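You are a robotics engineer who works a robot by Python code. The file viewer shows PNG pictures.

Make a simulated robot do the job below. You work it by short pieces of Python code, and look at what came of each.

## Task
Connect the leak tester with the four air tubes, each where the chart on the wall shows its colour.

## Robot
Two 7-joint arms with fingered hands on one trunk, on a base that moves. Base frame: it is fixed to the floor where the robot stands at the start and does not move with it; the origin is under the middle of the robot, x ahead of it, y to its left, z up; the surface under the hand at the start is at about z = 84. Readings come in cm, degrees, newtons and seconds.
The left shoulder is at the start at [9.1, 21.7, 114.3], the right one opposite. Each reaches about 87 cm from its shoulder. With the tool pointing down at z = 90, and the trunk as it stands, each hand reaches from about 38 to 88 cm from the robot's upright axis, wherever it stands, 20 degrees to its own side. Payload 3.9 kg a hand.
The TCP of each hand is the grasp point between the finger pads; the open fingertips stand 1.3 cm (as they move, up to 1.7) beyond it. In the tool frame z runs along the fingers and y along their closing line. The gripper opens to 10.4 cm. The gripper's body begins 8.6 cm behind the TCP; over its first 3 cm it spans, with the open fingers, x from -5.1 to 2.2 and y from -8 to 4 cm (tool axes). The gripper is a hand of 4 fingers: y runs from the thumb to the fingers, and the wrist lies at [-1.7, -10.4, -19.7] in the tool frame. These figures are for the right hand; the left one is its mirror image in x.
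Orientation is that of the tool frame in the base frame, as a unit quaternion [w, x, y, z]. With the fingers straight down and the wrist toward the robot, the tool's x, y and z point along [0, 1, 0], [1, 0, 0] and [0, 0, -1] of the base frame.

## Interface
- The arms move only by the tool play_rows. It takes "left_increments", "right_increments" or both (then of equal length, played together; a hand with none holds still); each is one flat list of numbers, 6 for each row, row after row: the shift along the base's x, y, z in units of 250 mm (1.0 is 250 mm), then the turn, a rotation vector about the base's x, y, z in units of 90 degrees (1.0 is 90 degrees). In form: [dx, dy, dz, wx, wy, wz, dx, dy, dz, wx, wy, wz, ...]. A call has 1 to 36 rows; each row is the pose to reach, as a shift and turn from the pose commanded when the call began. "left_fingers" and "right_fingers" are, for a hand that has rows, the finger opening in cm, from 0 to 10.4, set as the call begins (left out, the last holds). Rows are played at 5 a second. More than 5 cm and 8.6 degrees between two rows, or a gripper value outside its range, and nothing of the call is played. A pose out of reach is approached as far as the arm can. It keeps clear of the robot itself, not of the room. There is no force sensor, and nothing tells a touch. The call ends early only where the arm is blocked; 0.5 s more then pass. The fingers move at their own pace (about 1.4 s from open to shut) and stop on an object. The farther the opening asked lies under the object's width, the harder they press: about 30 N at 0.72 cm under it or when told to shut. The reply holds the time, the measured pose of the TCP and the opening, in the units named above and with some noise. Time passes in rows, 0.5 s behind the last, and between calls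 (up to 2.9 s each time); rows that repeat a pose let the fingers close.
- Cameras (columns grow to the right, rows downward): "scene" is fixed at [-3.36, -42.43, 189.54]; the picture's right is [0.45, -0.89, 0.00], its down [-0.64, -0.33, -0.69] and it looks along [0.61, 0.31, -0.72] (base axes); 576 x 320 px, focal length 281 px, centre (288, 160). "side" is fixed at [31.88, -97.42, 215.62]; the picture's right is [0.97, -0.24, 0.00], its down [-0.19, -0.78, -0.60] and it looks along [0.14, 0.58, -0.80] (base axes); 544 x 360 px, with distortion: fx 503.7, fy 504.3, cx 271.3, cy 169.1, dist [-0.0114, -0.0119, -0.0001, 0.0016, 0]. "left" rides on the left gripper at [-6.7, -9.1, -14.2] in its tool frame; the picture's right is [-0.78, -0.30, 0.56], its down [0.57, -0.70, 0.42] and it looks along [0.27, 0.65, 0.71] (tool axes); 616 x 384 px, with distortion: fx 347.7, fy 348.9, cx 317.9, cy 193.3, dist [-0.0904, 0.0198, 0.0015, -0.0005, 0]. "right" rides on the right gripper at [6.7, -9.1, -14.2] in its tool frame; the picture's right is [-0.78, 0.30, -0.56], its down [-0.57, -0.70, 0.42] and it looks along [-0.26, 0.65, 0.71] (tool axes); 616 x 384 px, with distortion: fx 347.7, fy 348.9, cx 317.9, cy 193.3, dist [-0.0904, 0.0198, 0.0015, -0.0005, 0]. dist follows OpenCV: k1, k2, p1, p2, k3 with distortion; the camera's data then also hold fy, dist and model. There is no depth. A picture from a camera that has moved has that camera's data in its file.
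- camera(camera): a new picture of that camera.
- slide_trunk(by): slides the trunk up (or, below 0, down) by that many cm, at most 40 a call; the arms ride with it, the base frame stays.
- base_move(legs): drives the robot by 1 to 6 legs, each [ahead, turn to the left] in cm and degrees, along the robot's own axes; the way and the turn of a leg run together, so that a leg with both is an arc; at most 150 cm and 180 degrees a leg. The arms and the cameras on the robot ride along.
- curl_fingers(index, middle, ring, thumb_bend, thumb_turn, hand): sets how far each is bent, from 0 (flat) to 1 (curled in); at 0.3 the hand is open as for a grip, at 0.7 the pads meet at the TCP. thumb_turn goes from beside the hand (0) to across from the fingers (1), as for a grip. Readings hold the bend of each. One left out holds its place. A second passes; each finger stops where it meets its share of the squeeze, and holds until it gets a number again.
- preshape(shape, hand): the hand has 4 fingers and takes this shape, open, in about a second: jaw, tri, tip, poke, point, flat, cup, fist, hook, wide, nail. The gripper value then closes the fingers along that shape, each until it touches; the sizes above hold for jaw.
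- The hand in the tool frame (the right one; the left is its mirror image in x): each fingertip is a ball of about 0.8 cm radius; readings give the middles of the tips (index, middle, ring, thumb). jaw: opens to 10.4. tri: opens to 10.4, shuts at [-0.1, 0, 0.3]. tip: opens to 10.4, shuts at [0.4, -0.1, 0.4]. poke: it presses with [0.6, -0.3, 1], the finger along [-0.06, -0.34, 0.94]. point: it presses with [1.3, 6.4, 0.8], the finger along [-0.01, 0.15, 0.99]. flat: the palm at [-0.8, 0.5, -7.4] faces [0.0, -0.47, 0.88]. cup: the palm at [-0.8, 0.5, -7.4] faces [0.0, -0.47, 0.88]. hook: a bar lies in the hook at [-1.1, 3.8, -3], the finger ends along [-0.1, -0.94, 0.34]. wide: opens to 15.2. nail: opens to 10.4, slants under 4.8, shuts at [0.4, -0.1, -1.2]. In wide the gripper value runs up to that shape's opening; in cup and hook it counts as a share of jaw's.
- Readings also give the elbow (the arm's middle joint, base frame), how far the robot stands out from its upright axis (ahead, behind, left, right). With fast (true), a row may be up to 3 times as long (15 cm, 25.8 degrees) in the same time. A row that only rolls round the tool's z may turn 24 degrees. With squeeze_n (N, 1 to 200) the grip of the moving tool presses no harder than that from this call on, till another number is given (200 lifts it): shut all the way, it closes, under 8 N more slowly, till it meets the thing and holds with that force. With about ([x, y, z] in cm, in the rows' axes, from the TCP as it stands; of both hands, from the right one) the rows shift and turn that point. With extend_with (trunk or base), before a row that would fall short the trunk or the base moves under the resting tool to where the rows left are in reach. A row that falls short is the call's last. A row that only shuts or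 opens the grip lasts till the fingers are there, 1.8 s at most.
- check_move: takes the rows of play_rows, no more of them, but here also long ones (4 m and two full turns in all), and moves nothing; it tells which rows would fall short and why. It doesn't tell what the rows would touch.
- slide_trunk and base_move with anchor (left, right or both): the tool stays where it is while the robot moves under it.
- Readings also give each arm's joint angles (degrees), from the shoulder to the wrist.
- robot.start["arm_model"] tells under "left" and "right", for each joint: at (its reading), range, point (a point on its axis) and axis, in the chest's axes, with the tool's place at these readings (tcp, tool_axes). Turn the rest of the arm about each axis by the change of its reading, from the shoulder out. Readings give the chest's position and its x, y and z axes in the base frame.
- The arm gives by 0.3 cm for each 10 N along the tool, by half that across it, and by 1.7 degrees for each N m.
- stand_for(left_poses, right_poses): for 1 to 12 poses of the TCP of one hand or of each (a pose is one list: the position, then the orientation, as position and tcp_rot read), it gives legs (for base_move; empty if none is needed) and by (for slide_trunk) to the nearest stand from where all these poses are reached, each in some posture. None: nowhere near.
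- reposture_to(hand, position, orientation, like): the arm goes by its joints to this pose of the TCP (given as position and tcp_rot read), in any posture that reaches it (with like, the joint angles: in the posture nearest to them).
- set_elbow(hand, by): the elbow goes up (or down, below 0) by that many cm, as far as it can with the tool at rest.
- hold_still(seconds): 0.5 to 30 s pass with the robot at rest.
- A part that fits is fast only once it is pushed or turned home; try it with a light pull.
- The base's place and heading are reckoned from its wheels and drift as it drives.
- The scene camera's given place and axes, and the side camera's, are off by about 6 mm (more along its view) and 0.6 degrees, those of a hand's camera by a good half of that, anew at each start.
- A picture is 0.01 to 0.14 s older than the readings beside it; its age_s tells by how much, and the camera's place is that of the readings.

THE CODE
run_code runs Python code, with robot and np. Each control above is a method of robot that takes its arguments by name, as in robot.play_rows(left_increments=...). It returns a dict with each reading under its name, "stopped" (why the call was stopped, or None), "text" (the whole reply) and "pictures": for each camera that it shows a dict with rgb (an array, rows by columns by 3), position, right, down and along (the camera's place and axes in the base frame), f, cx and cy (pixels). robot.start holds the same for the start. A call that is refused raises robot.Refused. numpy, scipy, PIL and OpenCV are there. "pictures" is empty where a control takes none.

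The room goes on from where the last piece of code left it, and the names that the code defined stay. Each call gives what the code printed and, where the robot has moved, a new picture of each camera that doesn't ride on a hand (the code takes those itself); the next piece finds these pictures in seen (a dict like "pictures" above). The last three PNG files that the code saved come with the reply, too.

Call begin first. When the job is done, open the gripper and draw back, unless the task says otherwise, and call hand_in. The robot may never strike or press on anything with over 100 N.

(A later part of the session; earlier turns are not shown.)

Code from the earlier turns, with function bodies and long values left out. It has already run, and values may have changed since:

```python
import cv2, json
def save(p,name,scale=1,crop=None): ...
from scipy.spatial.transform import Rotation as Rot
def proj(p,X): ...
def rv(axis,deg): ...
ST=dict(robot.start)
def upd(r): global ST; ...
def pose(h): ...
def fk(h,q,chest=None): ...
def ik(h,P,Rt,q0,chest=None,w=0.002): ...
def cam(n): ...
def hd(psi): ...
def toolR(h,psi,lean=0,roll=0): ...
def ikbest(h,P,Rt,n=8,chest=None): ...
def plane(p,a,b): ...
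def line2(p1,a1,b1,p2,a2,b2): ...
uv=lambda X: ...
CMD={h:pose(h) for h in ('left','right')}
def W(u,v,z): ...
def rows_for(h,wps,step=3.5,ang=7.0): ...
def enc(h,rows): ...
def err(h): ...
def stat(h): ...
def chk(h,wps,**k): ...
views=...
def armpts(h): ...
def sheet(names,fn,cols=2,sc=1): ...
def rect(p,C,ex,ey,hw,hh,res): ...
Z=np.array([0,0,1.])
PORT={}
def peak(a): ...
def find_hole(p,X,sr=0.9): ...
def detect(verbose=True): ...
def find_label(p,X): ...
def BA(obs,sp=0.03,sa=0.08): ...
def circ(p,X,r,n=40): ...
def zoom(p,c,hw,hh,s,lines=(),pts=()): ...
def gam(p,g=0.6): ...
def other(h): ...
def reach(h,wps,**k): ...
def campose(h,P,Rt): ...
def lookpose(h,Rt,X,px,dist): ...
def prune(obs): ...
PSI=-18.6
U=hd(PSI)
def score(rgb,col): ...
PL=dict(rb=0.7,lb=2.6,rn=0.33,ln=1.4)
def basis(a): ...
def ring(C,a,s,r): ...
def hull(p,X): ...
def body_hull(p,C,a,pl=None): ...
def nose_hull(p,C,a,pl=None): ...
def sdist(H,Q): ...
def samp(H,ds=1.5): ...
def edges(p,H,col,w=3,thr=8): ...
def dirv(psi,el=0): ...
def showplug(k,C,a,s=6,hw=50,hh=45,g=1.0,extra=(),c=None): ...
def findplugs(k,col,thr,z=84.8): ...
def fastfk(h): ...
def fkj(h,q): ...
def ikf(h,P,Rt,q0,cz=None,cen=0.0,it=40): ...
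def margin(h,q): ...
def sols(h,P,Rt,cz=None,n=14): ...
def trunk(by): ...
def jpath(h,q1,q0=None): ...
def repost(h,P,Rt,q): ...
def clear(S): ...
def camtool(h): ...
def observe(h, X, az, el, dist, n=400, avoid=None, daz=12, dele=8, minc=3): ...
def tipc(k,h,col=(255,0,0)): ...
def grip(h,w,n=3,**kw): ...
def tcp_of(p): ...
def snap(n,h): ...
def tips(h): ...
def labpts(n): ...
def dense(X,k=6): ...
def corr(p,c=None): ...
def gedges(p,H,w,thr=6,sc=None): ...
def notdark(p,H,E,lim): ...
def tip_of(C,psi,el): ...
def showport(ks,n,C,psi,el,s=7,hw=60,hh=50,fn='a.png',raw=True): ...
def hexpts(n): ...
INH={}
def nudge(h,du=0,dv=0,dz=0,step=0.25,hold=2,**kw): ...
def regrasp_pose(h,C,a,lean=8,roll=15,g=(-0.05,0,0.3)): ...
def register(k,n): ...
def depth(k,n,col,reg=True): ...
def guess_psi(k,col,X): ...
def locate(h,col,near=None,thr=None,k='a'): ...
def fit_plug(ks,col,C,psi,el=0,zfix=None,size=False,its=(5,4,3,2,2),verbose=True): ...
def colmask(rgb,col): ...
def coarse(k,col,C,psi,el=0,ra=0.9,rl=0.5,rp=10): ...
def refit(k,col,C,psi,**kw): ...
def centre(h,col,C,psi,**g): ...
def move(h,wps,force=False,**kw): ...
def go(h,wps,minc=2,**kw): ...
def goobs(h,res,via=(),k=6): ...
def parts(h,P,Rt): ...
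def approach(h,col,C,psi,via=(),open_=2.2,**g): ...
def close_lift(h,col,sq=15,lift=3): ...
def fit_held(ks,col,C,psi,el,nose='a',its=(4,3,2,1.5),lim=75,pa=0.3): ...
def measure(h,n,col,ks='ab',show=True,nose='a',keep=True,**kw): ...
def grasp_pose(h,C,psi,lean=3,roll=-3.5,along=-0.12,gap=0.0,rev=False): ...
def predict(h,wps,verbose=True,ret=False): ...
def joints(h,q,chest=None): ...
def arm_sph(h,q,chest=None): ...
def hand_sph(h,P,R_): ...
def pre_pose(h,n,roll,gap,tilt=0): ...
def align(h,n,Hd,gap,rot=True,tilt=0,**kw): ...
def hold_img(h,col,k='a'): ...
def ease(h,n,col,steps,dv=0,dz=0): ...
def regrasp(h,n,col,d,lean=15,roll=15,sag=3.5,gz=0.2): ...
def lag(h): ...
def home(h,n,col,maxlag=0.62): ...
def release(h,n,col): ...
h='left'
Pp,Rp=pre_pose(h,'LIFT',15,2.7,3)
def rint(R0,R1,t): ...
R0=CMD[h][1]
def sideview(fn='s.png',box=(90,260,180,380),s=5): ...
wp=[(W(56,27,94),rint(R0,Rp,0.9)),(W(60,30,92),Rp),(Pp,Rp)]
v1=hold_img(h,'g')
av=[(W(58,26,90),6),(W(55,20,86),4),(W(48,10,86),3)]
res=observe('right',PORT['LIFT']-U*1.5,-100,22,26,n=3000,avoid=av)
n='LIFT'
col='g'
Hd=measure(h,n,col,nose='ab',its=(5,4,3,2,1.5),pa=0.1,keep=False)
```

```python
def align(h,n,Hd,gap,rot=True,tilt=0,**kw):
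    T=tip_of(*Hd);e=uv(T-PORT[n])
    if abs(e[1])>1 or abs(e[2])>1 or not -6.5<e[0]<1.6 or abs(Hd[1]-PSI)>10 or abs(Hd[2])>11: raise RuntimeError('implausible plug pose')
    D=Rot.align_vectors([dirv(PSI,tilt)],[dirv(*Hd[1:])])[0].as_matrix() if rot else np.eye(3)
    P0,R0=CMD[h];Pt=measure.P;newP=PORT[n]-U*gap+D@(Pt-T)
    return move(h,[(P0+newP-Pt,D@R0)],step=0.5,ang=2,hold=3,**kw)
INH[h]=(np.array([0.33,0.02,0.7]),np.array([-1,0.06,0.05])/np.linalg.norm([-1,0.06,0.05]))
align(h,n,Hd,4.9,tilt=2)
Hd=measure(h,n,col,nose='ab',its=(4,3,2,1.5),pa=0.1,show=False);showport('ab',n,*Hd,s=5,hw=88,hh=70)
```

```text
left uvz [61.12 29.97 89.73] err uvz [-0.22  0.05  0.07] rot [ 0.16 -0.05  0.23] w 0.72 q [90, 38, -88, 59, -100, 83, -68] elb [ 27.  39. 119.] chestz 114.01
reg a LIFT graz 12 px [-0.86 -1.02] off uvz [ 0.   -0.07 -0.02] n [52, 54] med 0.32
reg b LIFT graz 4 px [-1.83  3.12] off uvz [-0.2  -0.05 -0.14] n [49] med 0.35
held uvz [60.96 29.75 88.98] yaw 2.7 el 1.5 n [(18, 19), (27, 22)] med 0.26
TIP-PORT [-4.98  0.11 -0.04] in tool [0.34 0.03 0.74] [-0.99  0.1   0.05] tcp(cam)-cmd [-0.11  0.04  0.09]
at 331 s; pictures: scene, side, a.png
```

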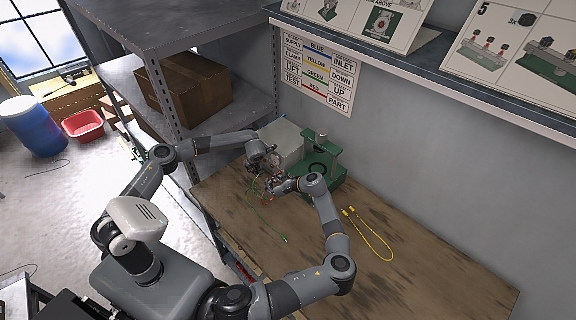

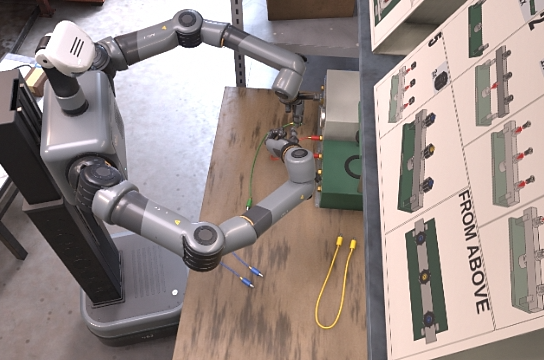

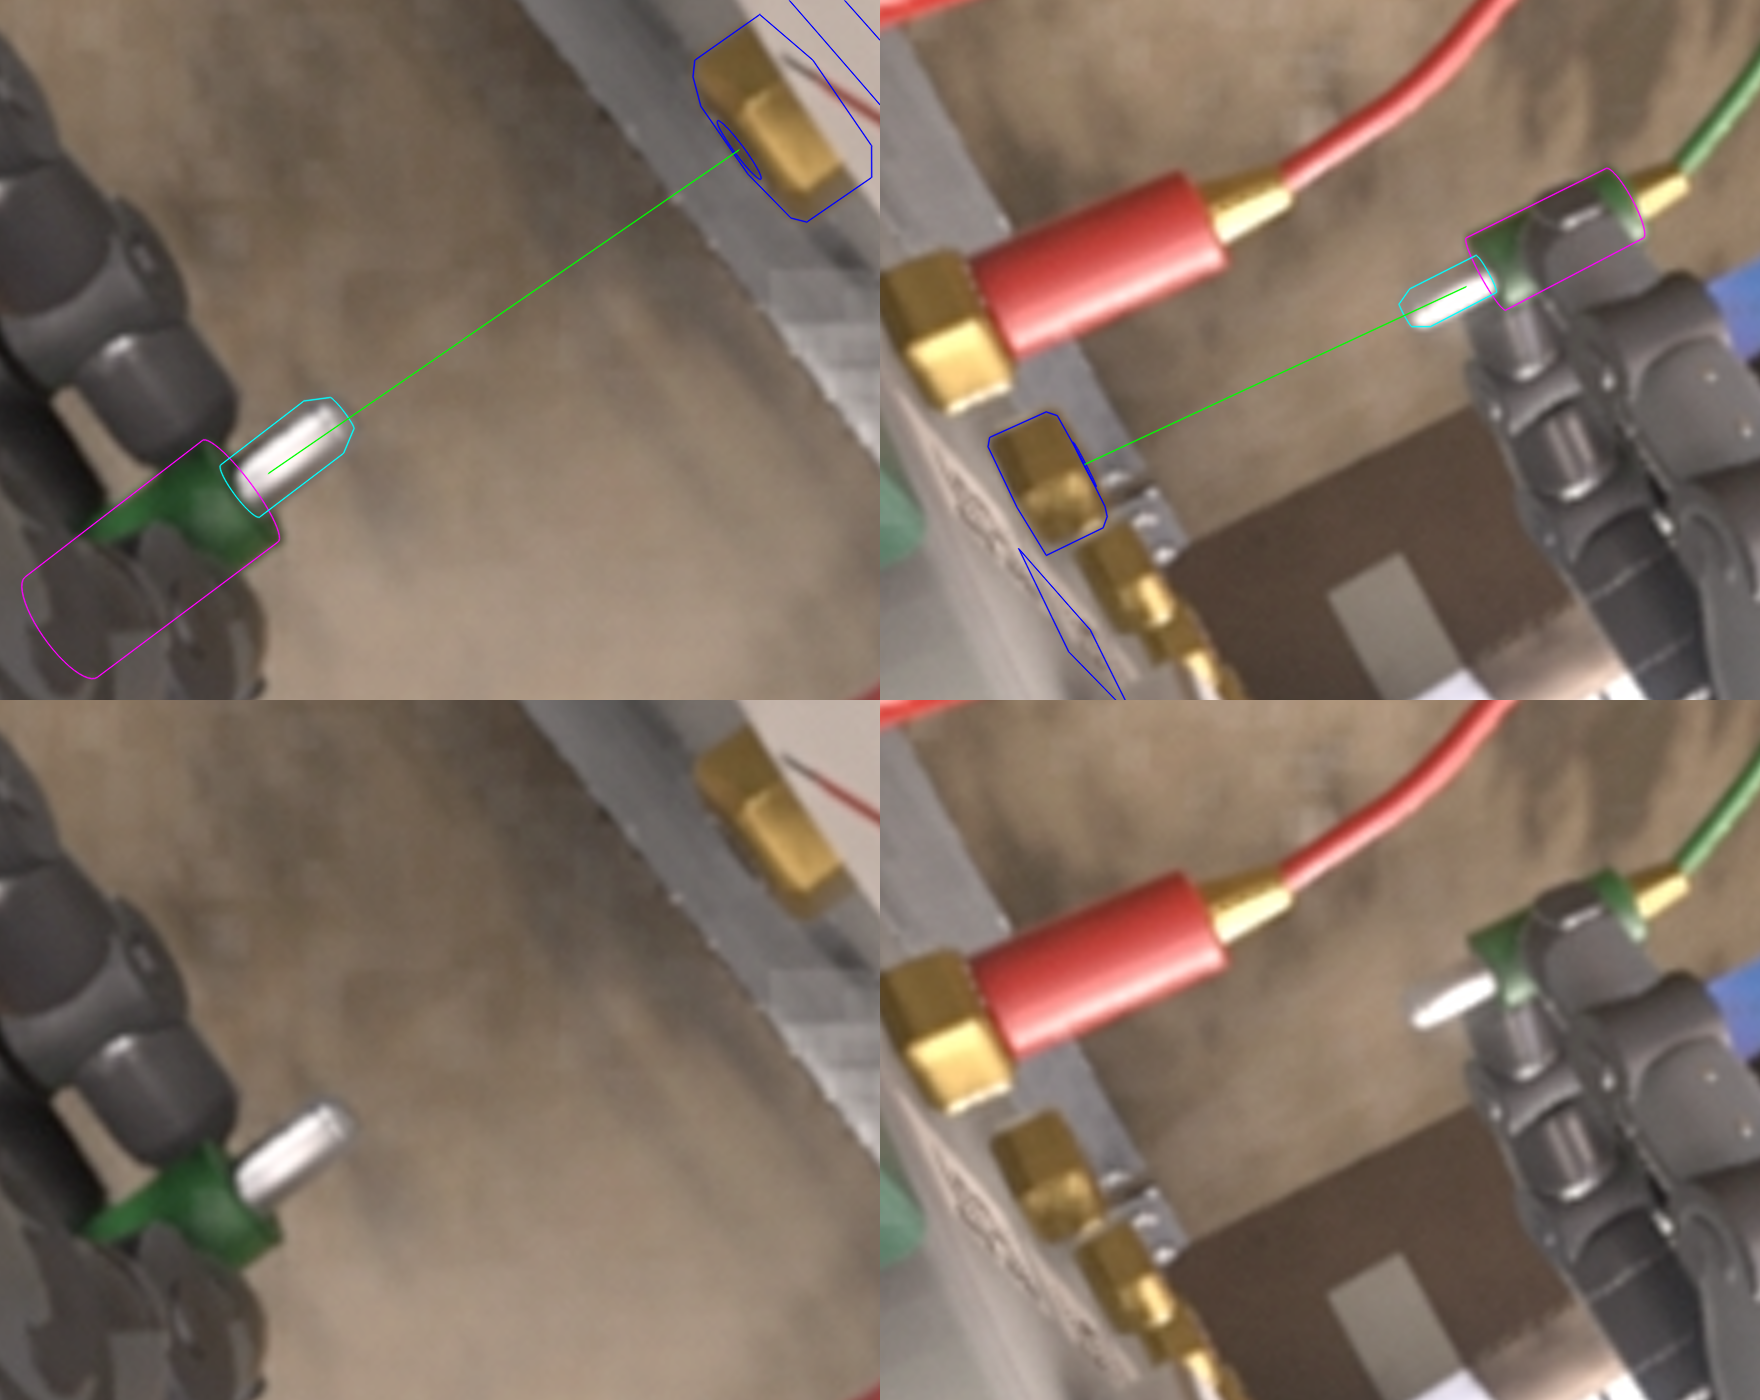

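```python
REF={}
def setref(h): REF[h]=measure.P-CMD[h][0];print('ref',uv(REF[h]))
def measure2(h,n,col,nose='b',**kw):
    snap('a',h);snap('b',other(h));register('b',n)
    Pt,Rt_=views['a']['tcp'];views['a']['off']=CMD[h][0]+REF[h]-Pt;Pt=Pt+views['a']['off']
    c,a=INH[h];a=Rt_@a
    Hd=fit_held('ab',col,Pt+Rt_@c,np.degrees(np.arctan2(a[1],a[0])),np.degrees(np.arcsin(a[2])),nose=nose,**kw)
    ih=(Rt_.T@(Hd[0]-Pt),Rt_.T@dirv(*Hd[1:]));measure.Hd=Hd;measure.P=Pt;INH[h]=ih
    print('TIP-PORT',uv(tip_of(*Hd)-PORT[n]),'in tool',ih[0],ih[1]);showport('ab',n,*Hd,s=7,hw=60);return Hd
setref(h)
Pn=CMD[h][0]+W(4.35,-0.07,0.05);parts(h,Pn+U*2,CMD[h][1])
nudge(h,4.35,-0.07,0.05,step=0.6,hold=3)
Hd=measure2(h,n,col,its=(3,2,1.5),pa=0.2)
```

```text
ref [-0.11 -0.02  0.07]
q [  91.   17.  -86.   23. -100.   81.  -85.] e 0.00 arm (2.1, 'tester', [65.0, 26.0, 106.0]) upper hand (-0.2, 'gauge', [67.0, 27.0, 99.0])
left uvz [65.62 29.75 89.65] err uvz [-0.07 -0.1  -0.06] rot [ 0.16 -0.05  0.23] w 0.72 q [90, 28, -88, 40, -100, 82, -77] elb [ 29.  34. 117.] chestz 114.01
reg b LIFT graz 4 px [-1.91  3.02] off uvz [-0.2  -0.05 -0.14] n [48] med 0.33
held uvz [65.38 28.57 89.43] yaw 1.6 el 0.1 n [(0, 0), (31, 22)] med 0.16
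TIP-PORT [-0.56 -1.13  0.35] in tool [ 0.19 -1.15  0.64] [-0.99  0.09  0.08]
at 334 s; pictures: scene, side, a.png
```

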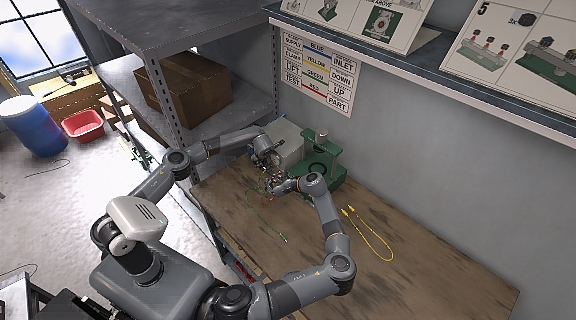

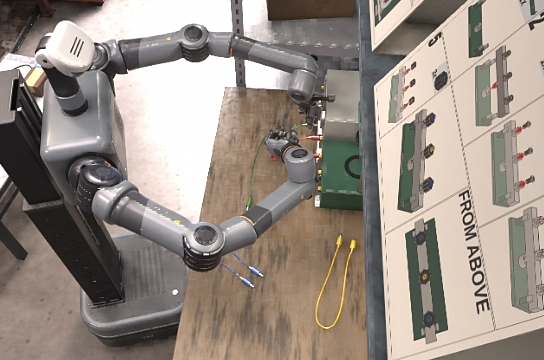

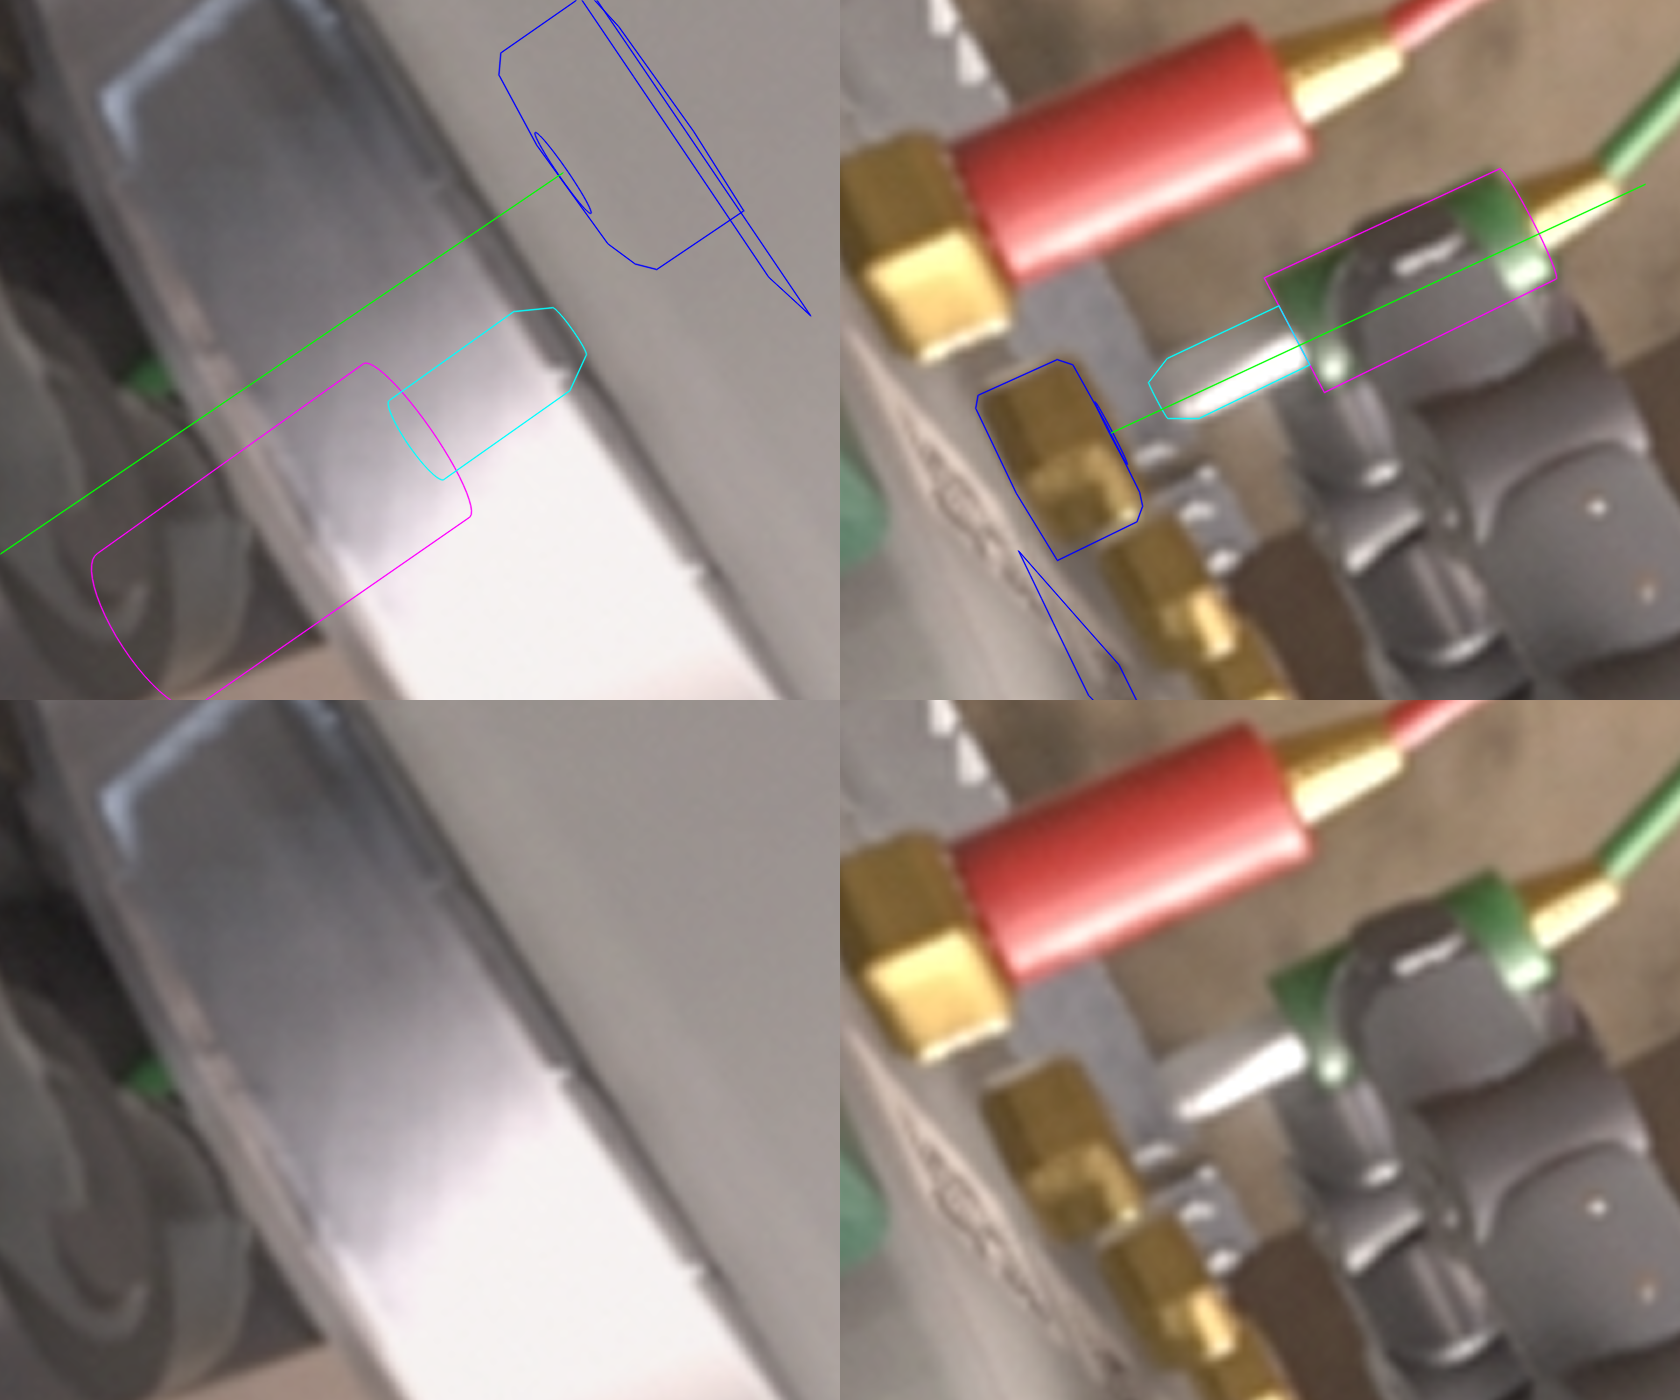

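```python
INH[h]=(np.array([0.3,0.03,0.76]),np.array([-0.99,0.09,0.06])/np.linalg.norm([-0.99,0.09,0.06]))
nudge(h,0.2,0,0.15,step=0.2,hold=2)
def sidelook(h,n,col,fn='a.png',s=7,hw=60,hh=50):
    snap('b',other(h));register('b',n);p=corr(views['b']);cl=lambda H:np.vstack([H,H[:1]]);c=proj(p,PORT[n]-U*1.5)
    ls=[(cl(hull(p,hexpts(n))),(0,0,255)),(cl(proj(p,ring(PORT[n],U,0,0.37))),(0,0,255)),(proj(p,[PORT[n]-U*6,PORT[n]]),(0,255,0))]
    save(np.hstack([zoom(gam(p,0.8),c,hw,hh,s,ls),zoom(gam(p,0.8),c,hw,hh,s)]),fn)
sidelook(h,n,col)
save(cv2.resize(gam(views['b'],0.7)['rgb'][150:384,0:330],None,fx=4,fy=4,interpolation=cv2.INTER_CUBIC),'b.png')
parts(h,CMD[h][0]+U*0.95,CMD[h][1])
```

```text
left uvz [65.77 29.86 89.79] err uvz [-0.12  0.   -0.07] rot [ 0.16 -0.05  0.23] w 0.62 q [90, 27, -87, 39, -100, 82, -77] elb [ 30.  34. 117.] chestz 114.01
reg b LIFT graz 4 px [-1.67  2.53] off uvz [-0.17 -0.04 -0.11] n [48] med 0.60
q [  91.   21.  -87.   30. -100.   81.  -82.] e 0.01 arm (2.8, 'tester', [64.0, 26.0, 106.0]) upper hand (0.6, 'gauge', [66.0, 27.0, 99.0])
at 335 s; pictures: scene, side, a.png, b.png
```

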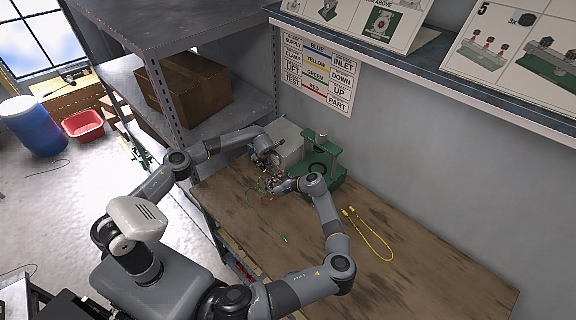

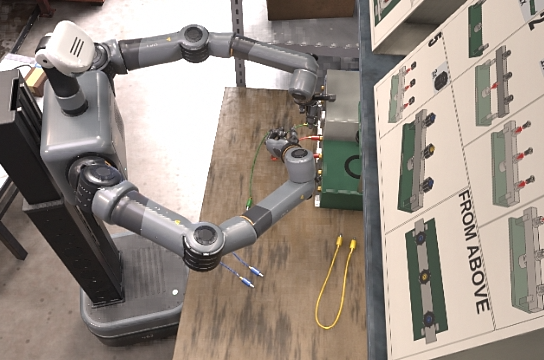

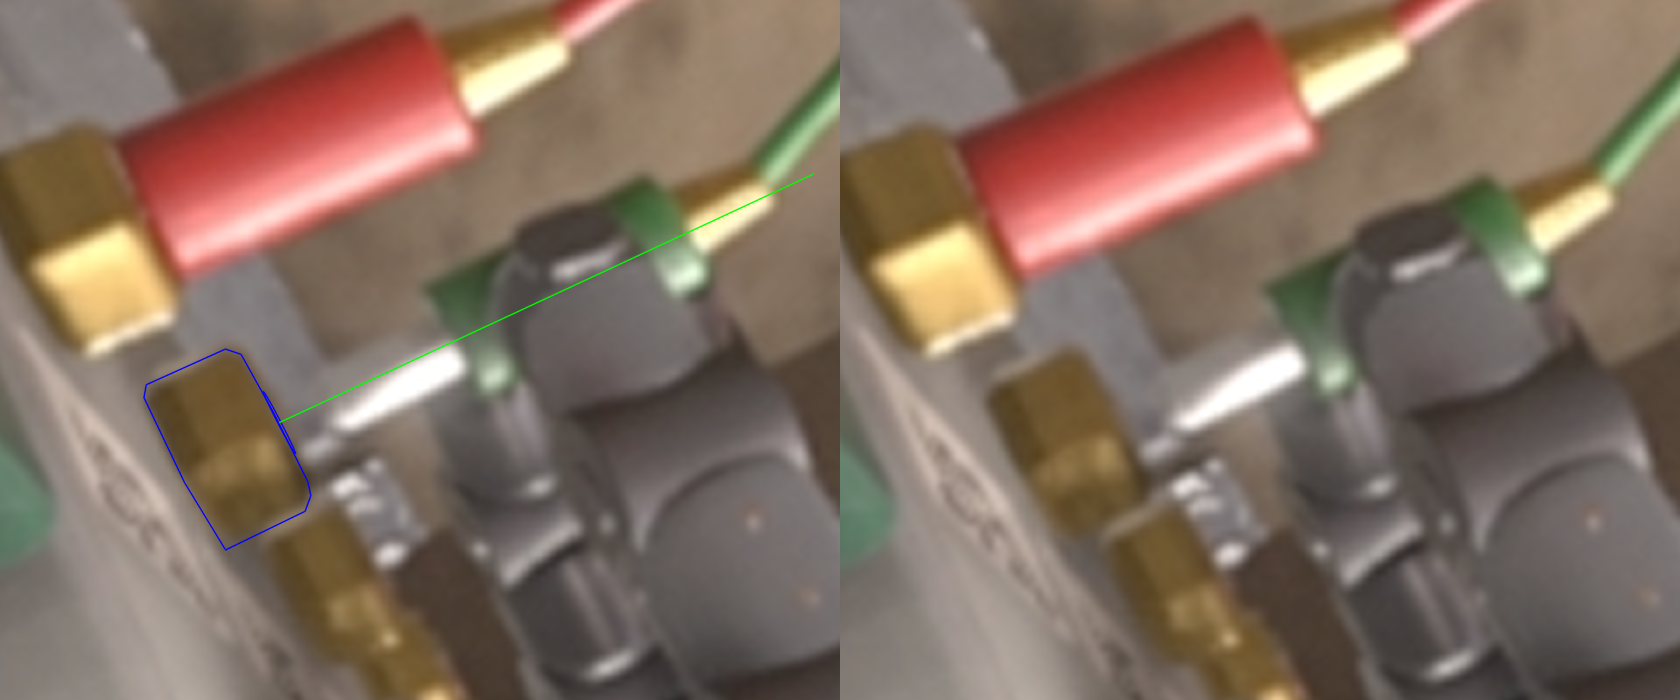

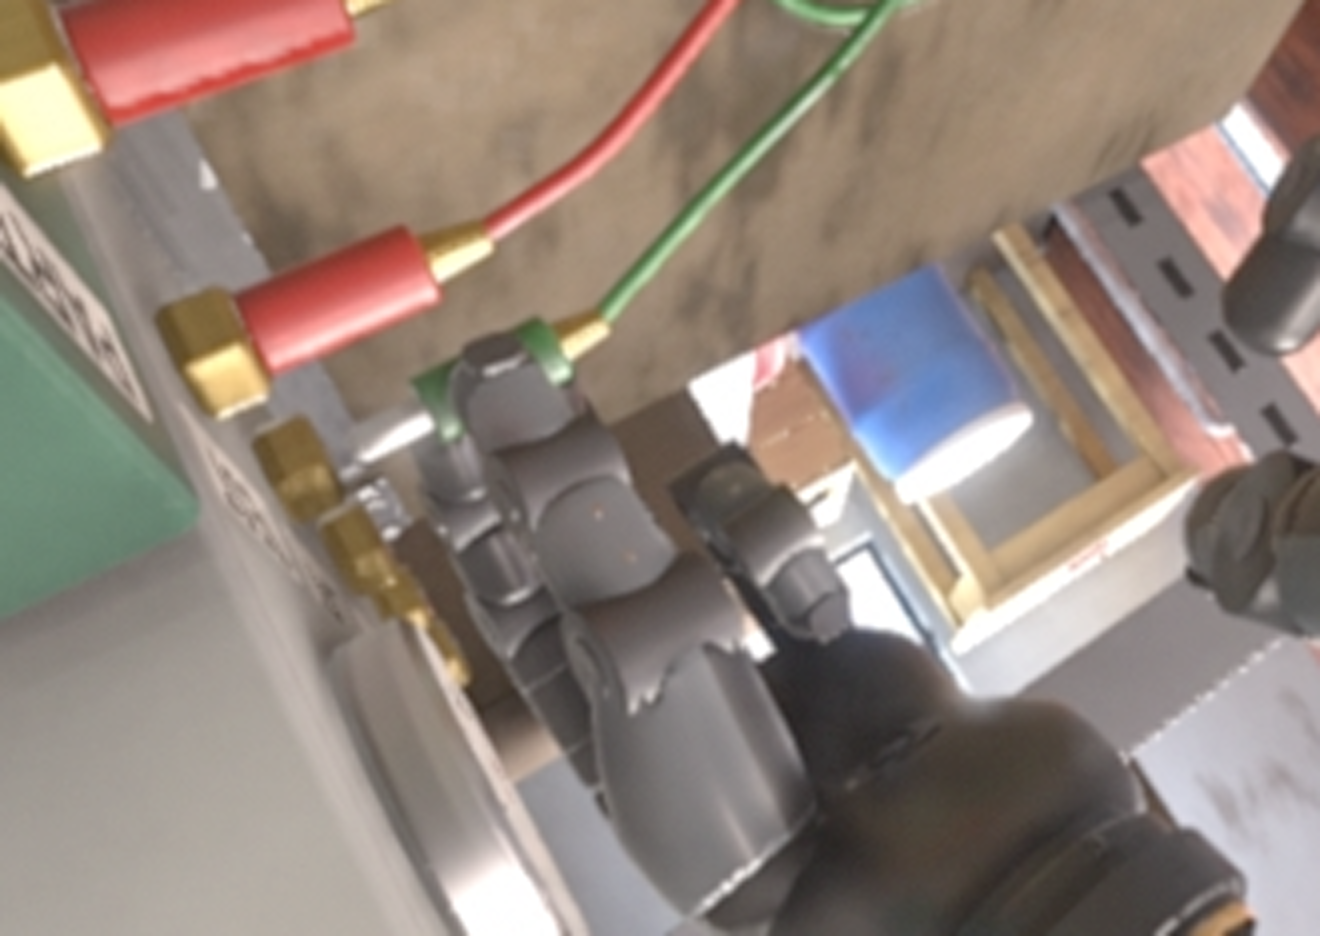

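```python
def ease2(h,n,col,steps,dv=0,dz=0):
    out=[]
    for i,du in enumerate(steps):
        nudge(h,du,dv*(i==0),dz*(i==0),step=0.15);snap('b',other(h));d=depth('b',n,col);print(ST[h+'_fingertips'])
        p=corr(views['b']);out.append(zoom(gam(p,0.8),proj(p,PORT[n]-U*1.5),42,38,7,[(proj(p,[PORT[n]-U*6,PORT[n]-U*4.2]),(0,255,0))]))
    save(np.hstack(out),'a.png');return d
d=ease2(h,n,col,[0.45,0.25])
```

```text
left uvz [66.13 29.77 89.9 ] err uvz [-0.21 -0.09  0.04] rot [0.15 0.07 0.22] w 0.61 q [90, 26, -87, 37, -100, 82, -78] elb [ 30.  33. 116.] chestz 114.01
reg b LIFT graz 4 px [-1.9   2.94] off uvz [-0.2  -0.05 -0.13] n [47] med 0.44
DEPTH LIFT b 1.36 score 4
[[-0.79, 1.11, 0.34], [1.07, 1.1, 0.34], [3.06, -0.41, -6.33], [0.07, -1.24, 0.35]]
left uvz [66.32 29.95 89.82] err uvz [-0.27  0.09 -0.04] rot [0.22 0.32 0.3 ] w 0.63 q [90, 25, -87, 35, -100, 82, -79] elb [ 29.  33. 117.] chestz 113.92
reg b LIFT graz 4 px [-1.53  2.14] off uvz [-0.15 -0.03 -0.09] n [45] med 0.31
DEPTH LIFT b 1.36 score 5
[[-0.79, 1.11, 0.34], [1.07, 1.1, 0.34], [3.06, -0.41, -6.33], [0.24, -1.22, 0.23]]
at 337 s; pictures: scene, side, a.png
```

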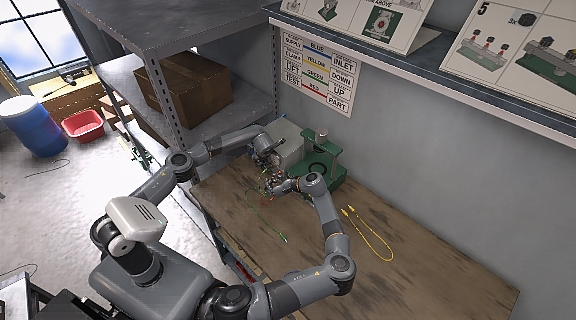

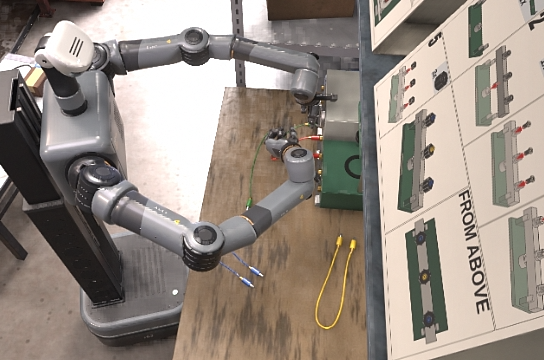

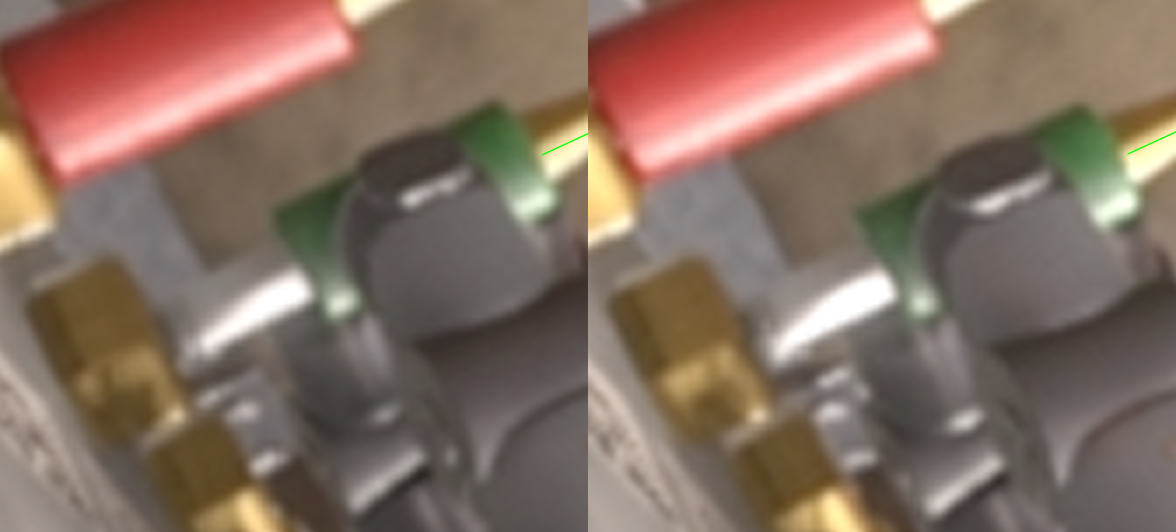

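```python
p=corr(views['b']);cl=lambda H:np.vstack([H,H[:1]])
out=[]
for dd in (0.0,None):
    ls=[]
    if dd is not None:
        C=PORT[n]+U*(dd-2.675);ls=[(cl(body_hull(p,C,U)),(255,0,255)),(cl(nose_hull(p,C,U)),(0,255,255)),(cl(hull(p,hexpts(n))),(0,0,255))]
    out.append(zoom(gam(p,0.8),proj(p,PORT[n]-U*1.5),40,32,11,ls))
save(np.hstack(out),'a.png');print(lag(h),PL)
snap('a',h);save(views['a']['rgb'],'b.png')
```

```text
-0.28922427372987747 {'rb': 0.68, 'lb': 2.55, 'rn': 0.35, 'ln': 1.4}
at 337 s; pictures: a.png, b.png
```

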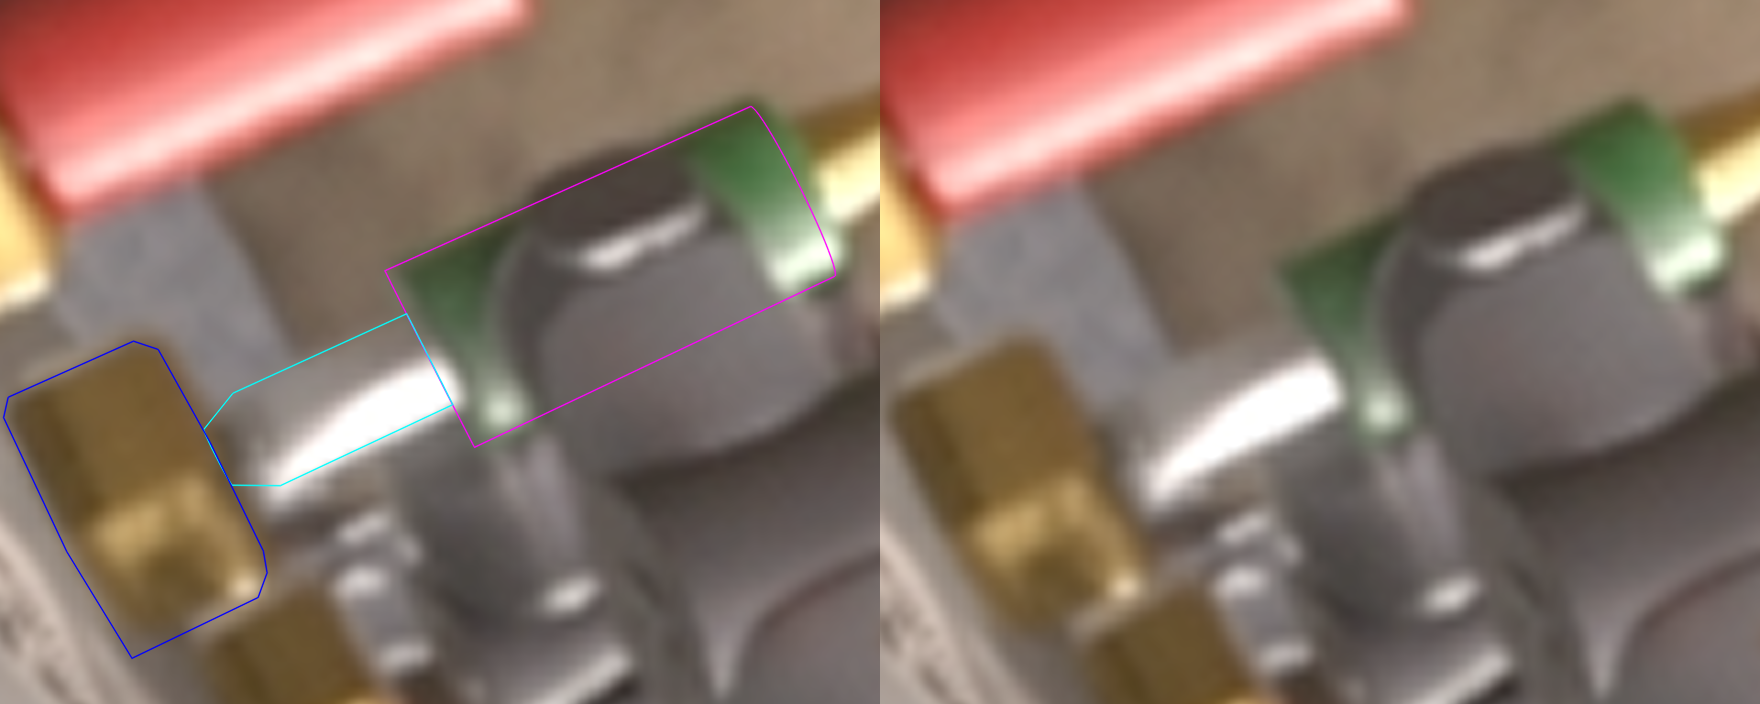

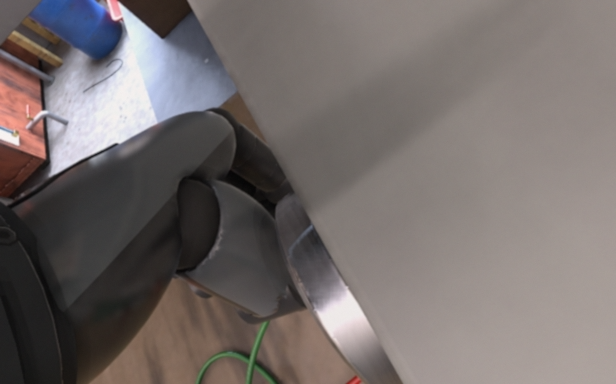

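```python
nudge(h,-0.35,step=0.15)
Pside,Rside=CMD['right']
av=[(W(58,26,89),4),(W(55,20,86),4),(W(48,10,86),3),(W(64,24,89),2.5),(W(64,17,89),2.5)]
res=observe('right',PORT['LIFT']-U*0.5,-124,24,22,n=3000,avoid=av,daz=5,dele=8)
```

```text
left uvz [66.17 29.84 89.87] err uvz [-0.07 -0.01  0.01] rot [ 0.16 -0.05  0.23] w 0.61 q [90, 26, -87, 37, -100, 82, -78] elb [ 30.  33. 117.] chestz 114.04
at 338 s; pictures: scene, side
```

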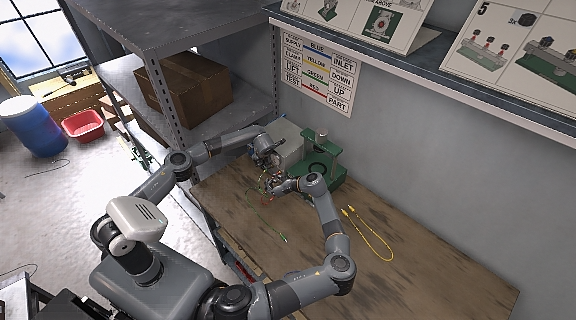

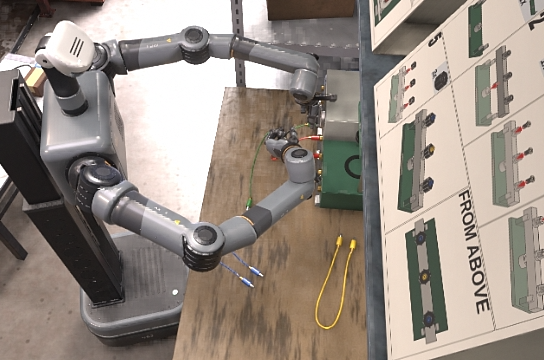

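```python
def orbit(h,X,daz,dele=0,dd=0,base=None):
    P0,R0=base or CMD[h];pc,Rct=camtool(h);c=P0+R0@pc;w=(c-X)/np.linalg.norm(c-X)
    ax=np.cross(w,Z);ax/=np.linalg.norm(ax);D=rv(Z,daz)@rv(ax,dele)
    return X+D@(P0-X+w*dd),D@R0
for daz in (-25,-35):
    for de,dd in ((0,0),(0,-3),(5,0),(-5,0),(-5,-3)):
        Pq,Rq=orbit('right',PORT[n],daz,de,dd);print(daz,de,dd,uv(Pq),end=' ');predict('right',[(Pq,Rq)])
```

```text
-25 0 0 [53.97 22.84 99.3 ] right clear (7.7, 'fix', [64.0, 1.0, 101.0]) other arm 5.5 ikerr 0.0 q [ 73.  63. -84. 105. -38.  15.   8.]
-25 0 -3 [55.24 25.31 98.16] right clear (7.3, 'fix', [65.0, 2.0, 101.0]) other arm 4.3 ikerr 0.01 q [ 73.  58. -85.  99. -37.  15.   6.]
-25 5 0 [ 54.4   23.68 100.38] right clear (8.1, 'fix', [64.0, 1.0, 101.0]) other arm 4.4 ikerr 0.01 q [ 81.  62. -88. 102. -41.  20.  18.]
-25 -5 0 [53.58 22.09 98.14] right clear (7.2, 'fix', [64.0, 1.0, 100.0]) other arm 6.2 ikerr 0.0 q [ 63.  63. -78. 107. -35.  12.  -4.]
-25 -5 -3 [54.89 24.64 97.24] right clear (6.9, 'fix', [65.0, 1.0, 100.0]) other arm 5.4 ikerr 0.0 q [ 64.  57. -79. 101. -34.  12.  -5.]
-35 0 0 [52.99 25.49 99.3 ] right clear (7.8, 'fix', [64.0, 1.0, 101.0]) other arm 5.1 ikerr 0.01 q [  93.   58. -106.  108.  -40.   -5.   26.]
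-35 0 -3 [54.66 27.7  98.16] right clear (7.4, 'fix', [64.0, 2.0, 101.0]) other arm 4.0 ikerr 0.01 q [  90.   53. -103.  102.  -38.   -3.   23.]
-35 5 0 [ 53.55  26.24 100.38] right clear (8.1, 'fix', [64.0, 1.0, 101.0]) other arm 4.2 ikerr 0.01 q [ 100.   56. -108.  104.  -44.    3.   38.]
-35 -5 0 [52.48 24.82 98.14] right clear (7.5, 'fix', [64.0, 1.0, 100.0]) other arm 5.8 ikerr 0.0 q [ 81.  59. -98. 111. -37.  -9.  11.]
-35 -5 -3 [54.21 27.1  97.24] right clear (7.1, 'fix', [64.0, 1.0, 100.0]) other arm 5.0 ikerr 0.0 q [ 79.  54. -95. 104. -36.  -7.  10.]
at 338 s; pictures: none, as the robot has not moved
```

```python
views['b0']=views['b']
Pq,Rq=orbit('right',PORT[n],-28,-2,-2);go('right',[(Pq,Rq)],step=2,ang=5,hold=3)
snap('b','right');register('b',n);p=corr(views['b'])
C=PORT[n]+U*(-0.2-2.675);ls=[(cl(body_hull(p,C,U)),(255,0,255)),(cl(nose_hull(p,C,U)),(0,255,255)),(cl(hull(p,hexpts(n))),(0,0,255)),(cl(proj(p,ring(PORT[n],U,0,0.37))),(0,0,255))]
save(np.hstack([zoom(gam(p,0.8),proj(p,PORT[n]-U*1.5),40,32,11,l) for l in (ls,[])]),'a.png');save(p['rgb'],'b.png')
```

```text
right clear (7.4, 'fix', [64.0, 1.0, 100.0]) other arm 5.1 ikerr 0.01 q [ 73.  59. -87. 103. -38.   8.   7.]
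right uvz [54.53 24.98 98.18] err uvz [0.14 0.04 0.03] rot [-0.08  0.02 -0.11] w 1.59 q [74, 57, -87, 102, -38, 8, 8] elb [ 43. -28. 114.] chestz 114.04
reg b LIFT graz 31 px [-0.29  0.24] off uvz [-0.02  0.01 -0.01] n [54, 74] med 0.22
at 340 s; pictures: scene, side, a.png, b.png
```

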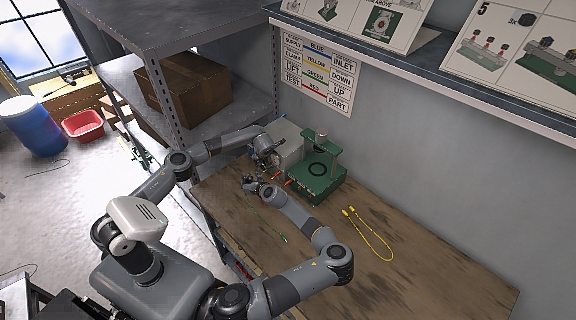

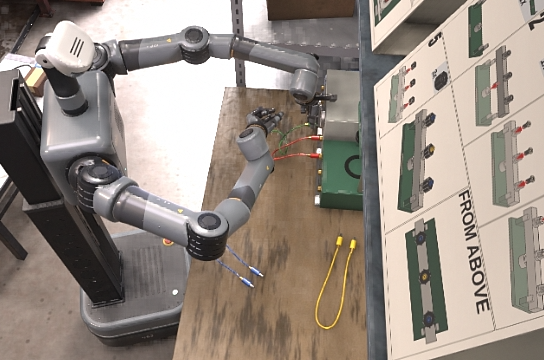

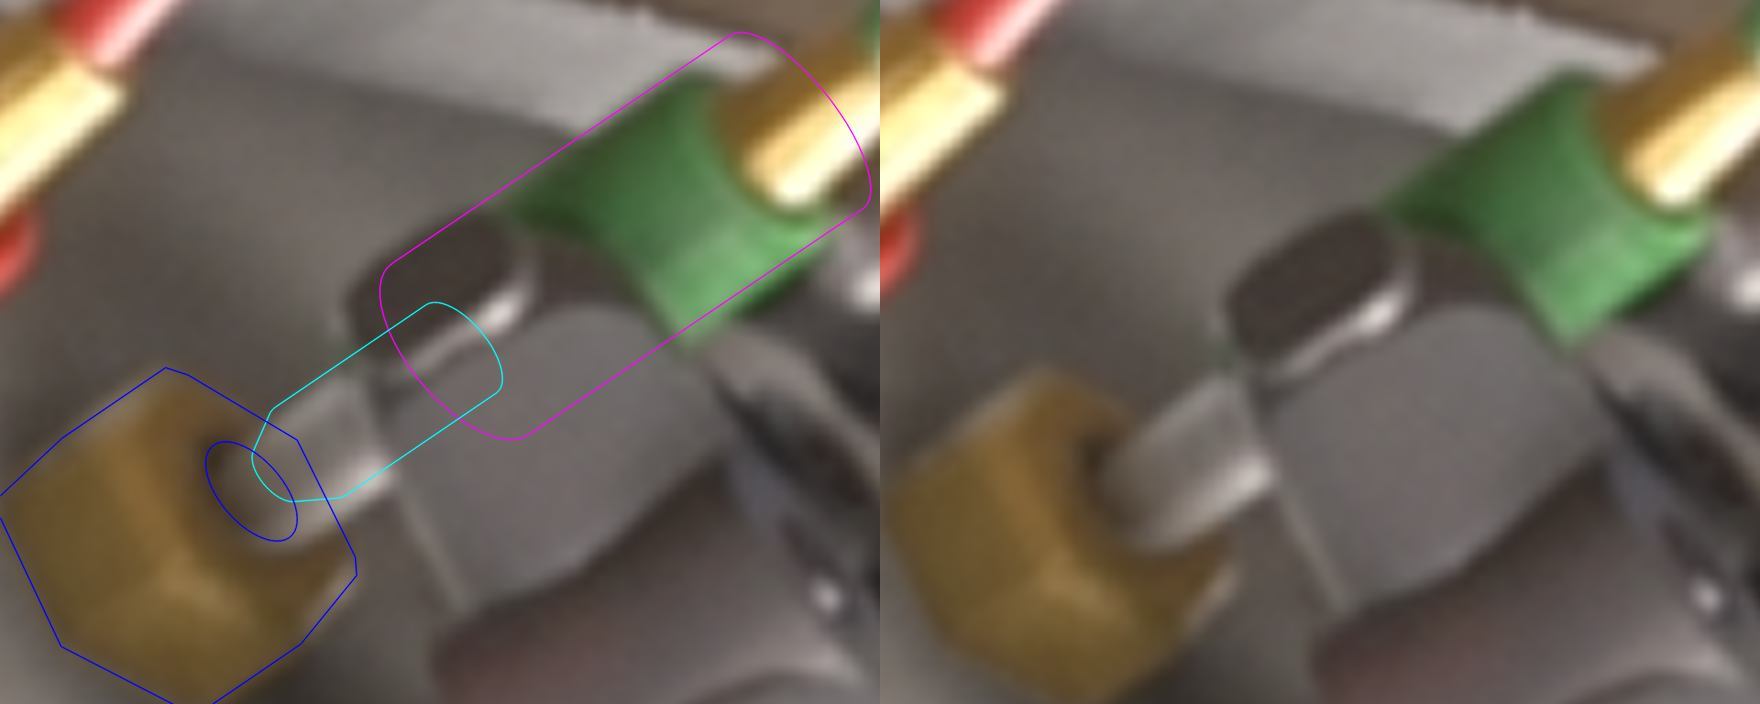

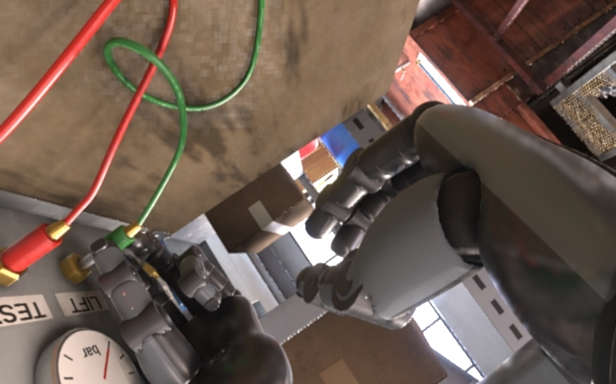

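```python
views['c']=views['b'];Pfr,Rfr=CMD['right']
go('right',[(Pside,Rside)],step=2,ang=5,hold=3);snap('b','right');register('b',n)
for C0 in (PORT[n]+W(-2.8,0,0),PORT[n]+W(-2.8,-0.4,0.1)):
    Hd=fit_held('bc',col,C0,PSI+2,1,nose='bc',its=(5,4,3,2,1.5),pa=0.1);print('TIP-PORT',uv(tip_of(*Hd)-PORT[n]))
showport('bc',n,*Hd,s=9,hw=45,hh=38)
```

```text
right clear (6.4, 'fix', [67.0, 0.0, 101.0]) other arm 5.1 ikerr 0.01 q [ 63.  59. -70.  81. -29.  59. -20.]
right uvz [58.15 17.27 99.41] err uvz [-0.12 -0.03  0.11] rot [ 0.11 -0.18 -0.1 ] w 1.59 q [66, 58, -73, 81, -26, 59, -21] elb [ 42. -30. 111.] chestz 113.99
reg b LIFT graz 4 px [-0.42  3.56] off uvz [-0.13 -0.08 -0.21] n [46] med 0.31
held uvz [65.89 29.29 89.33] yaw -1.1 el 0.1 n [(27, 22), (22, 24)] med 0.34
TIP-PORT [-0.04 -0.54  0.26]
held uvz [65.89 29.29 89.33] yaw -1.1 el 0.1 n [(27, 21), (23, 24)] med 0.37
TIP-PORT [-0.04 -0.54  0.26]
at 342 s; pictures: scene, side, a.png
```

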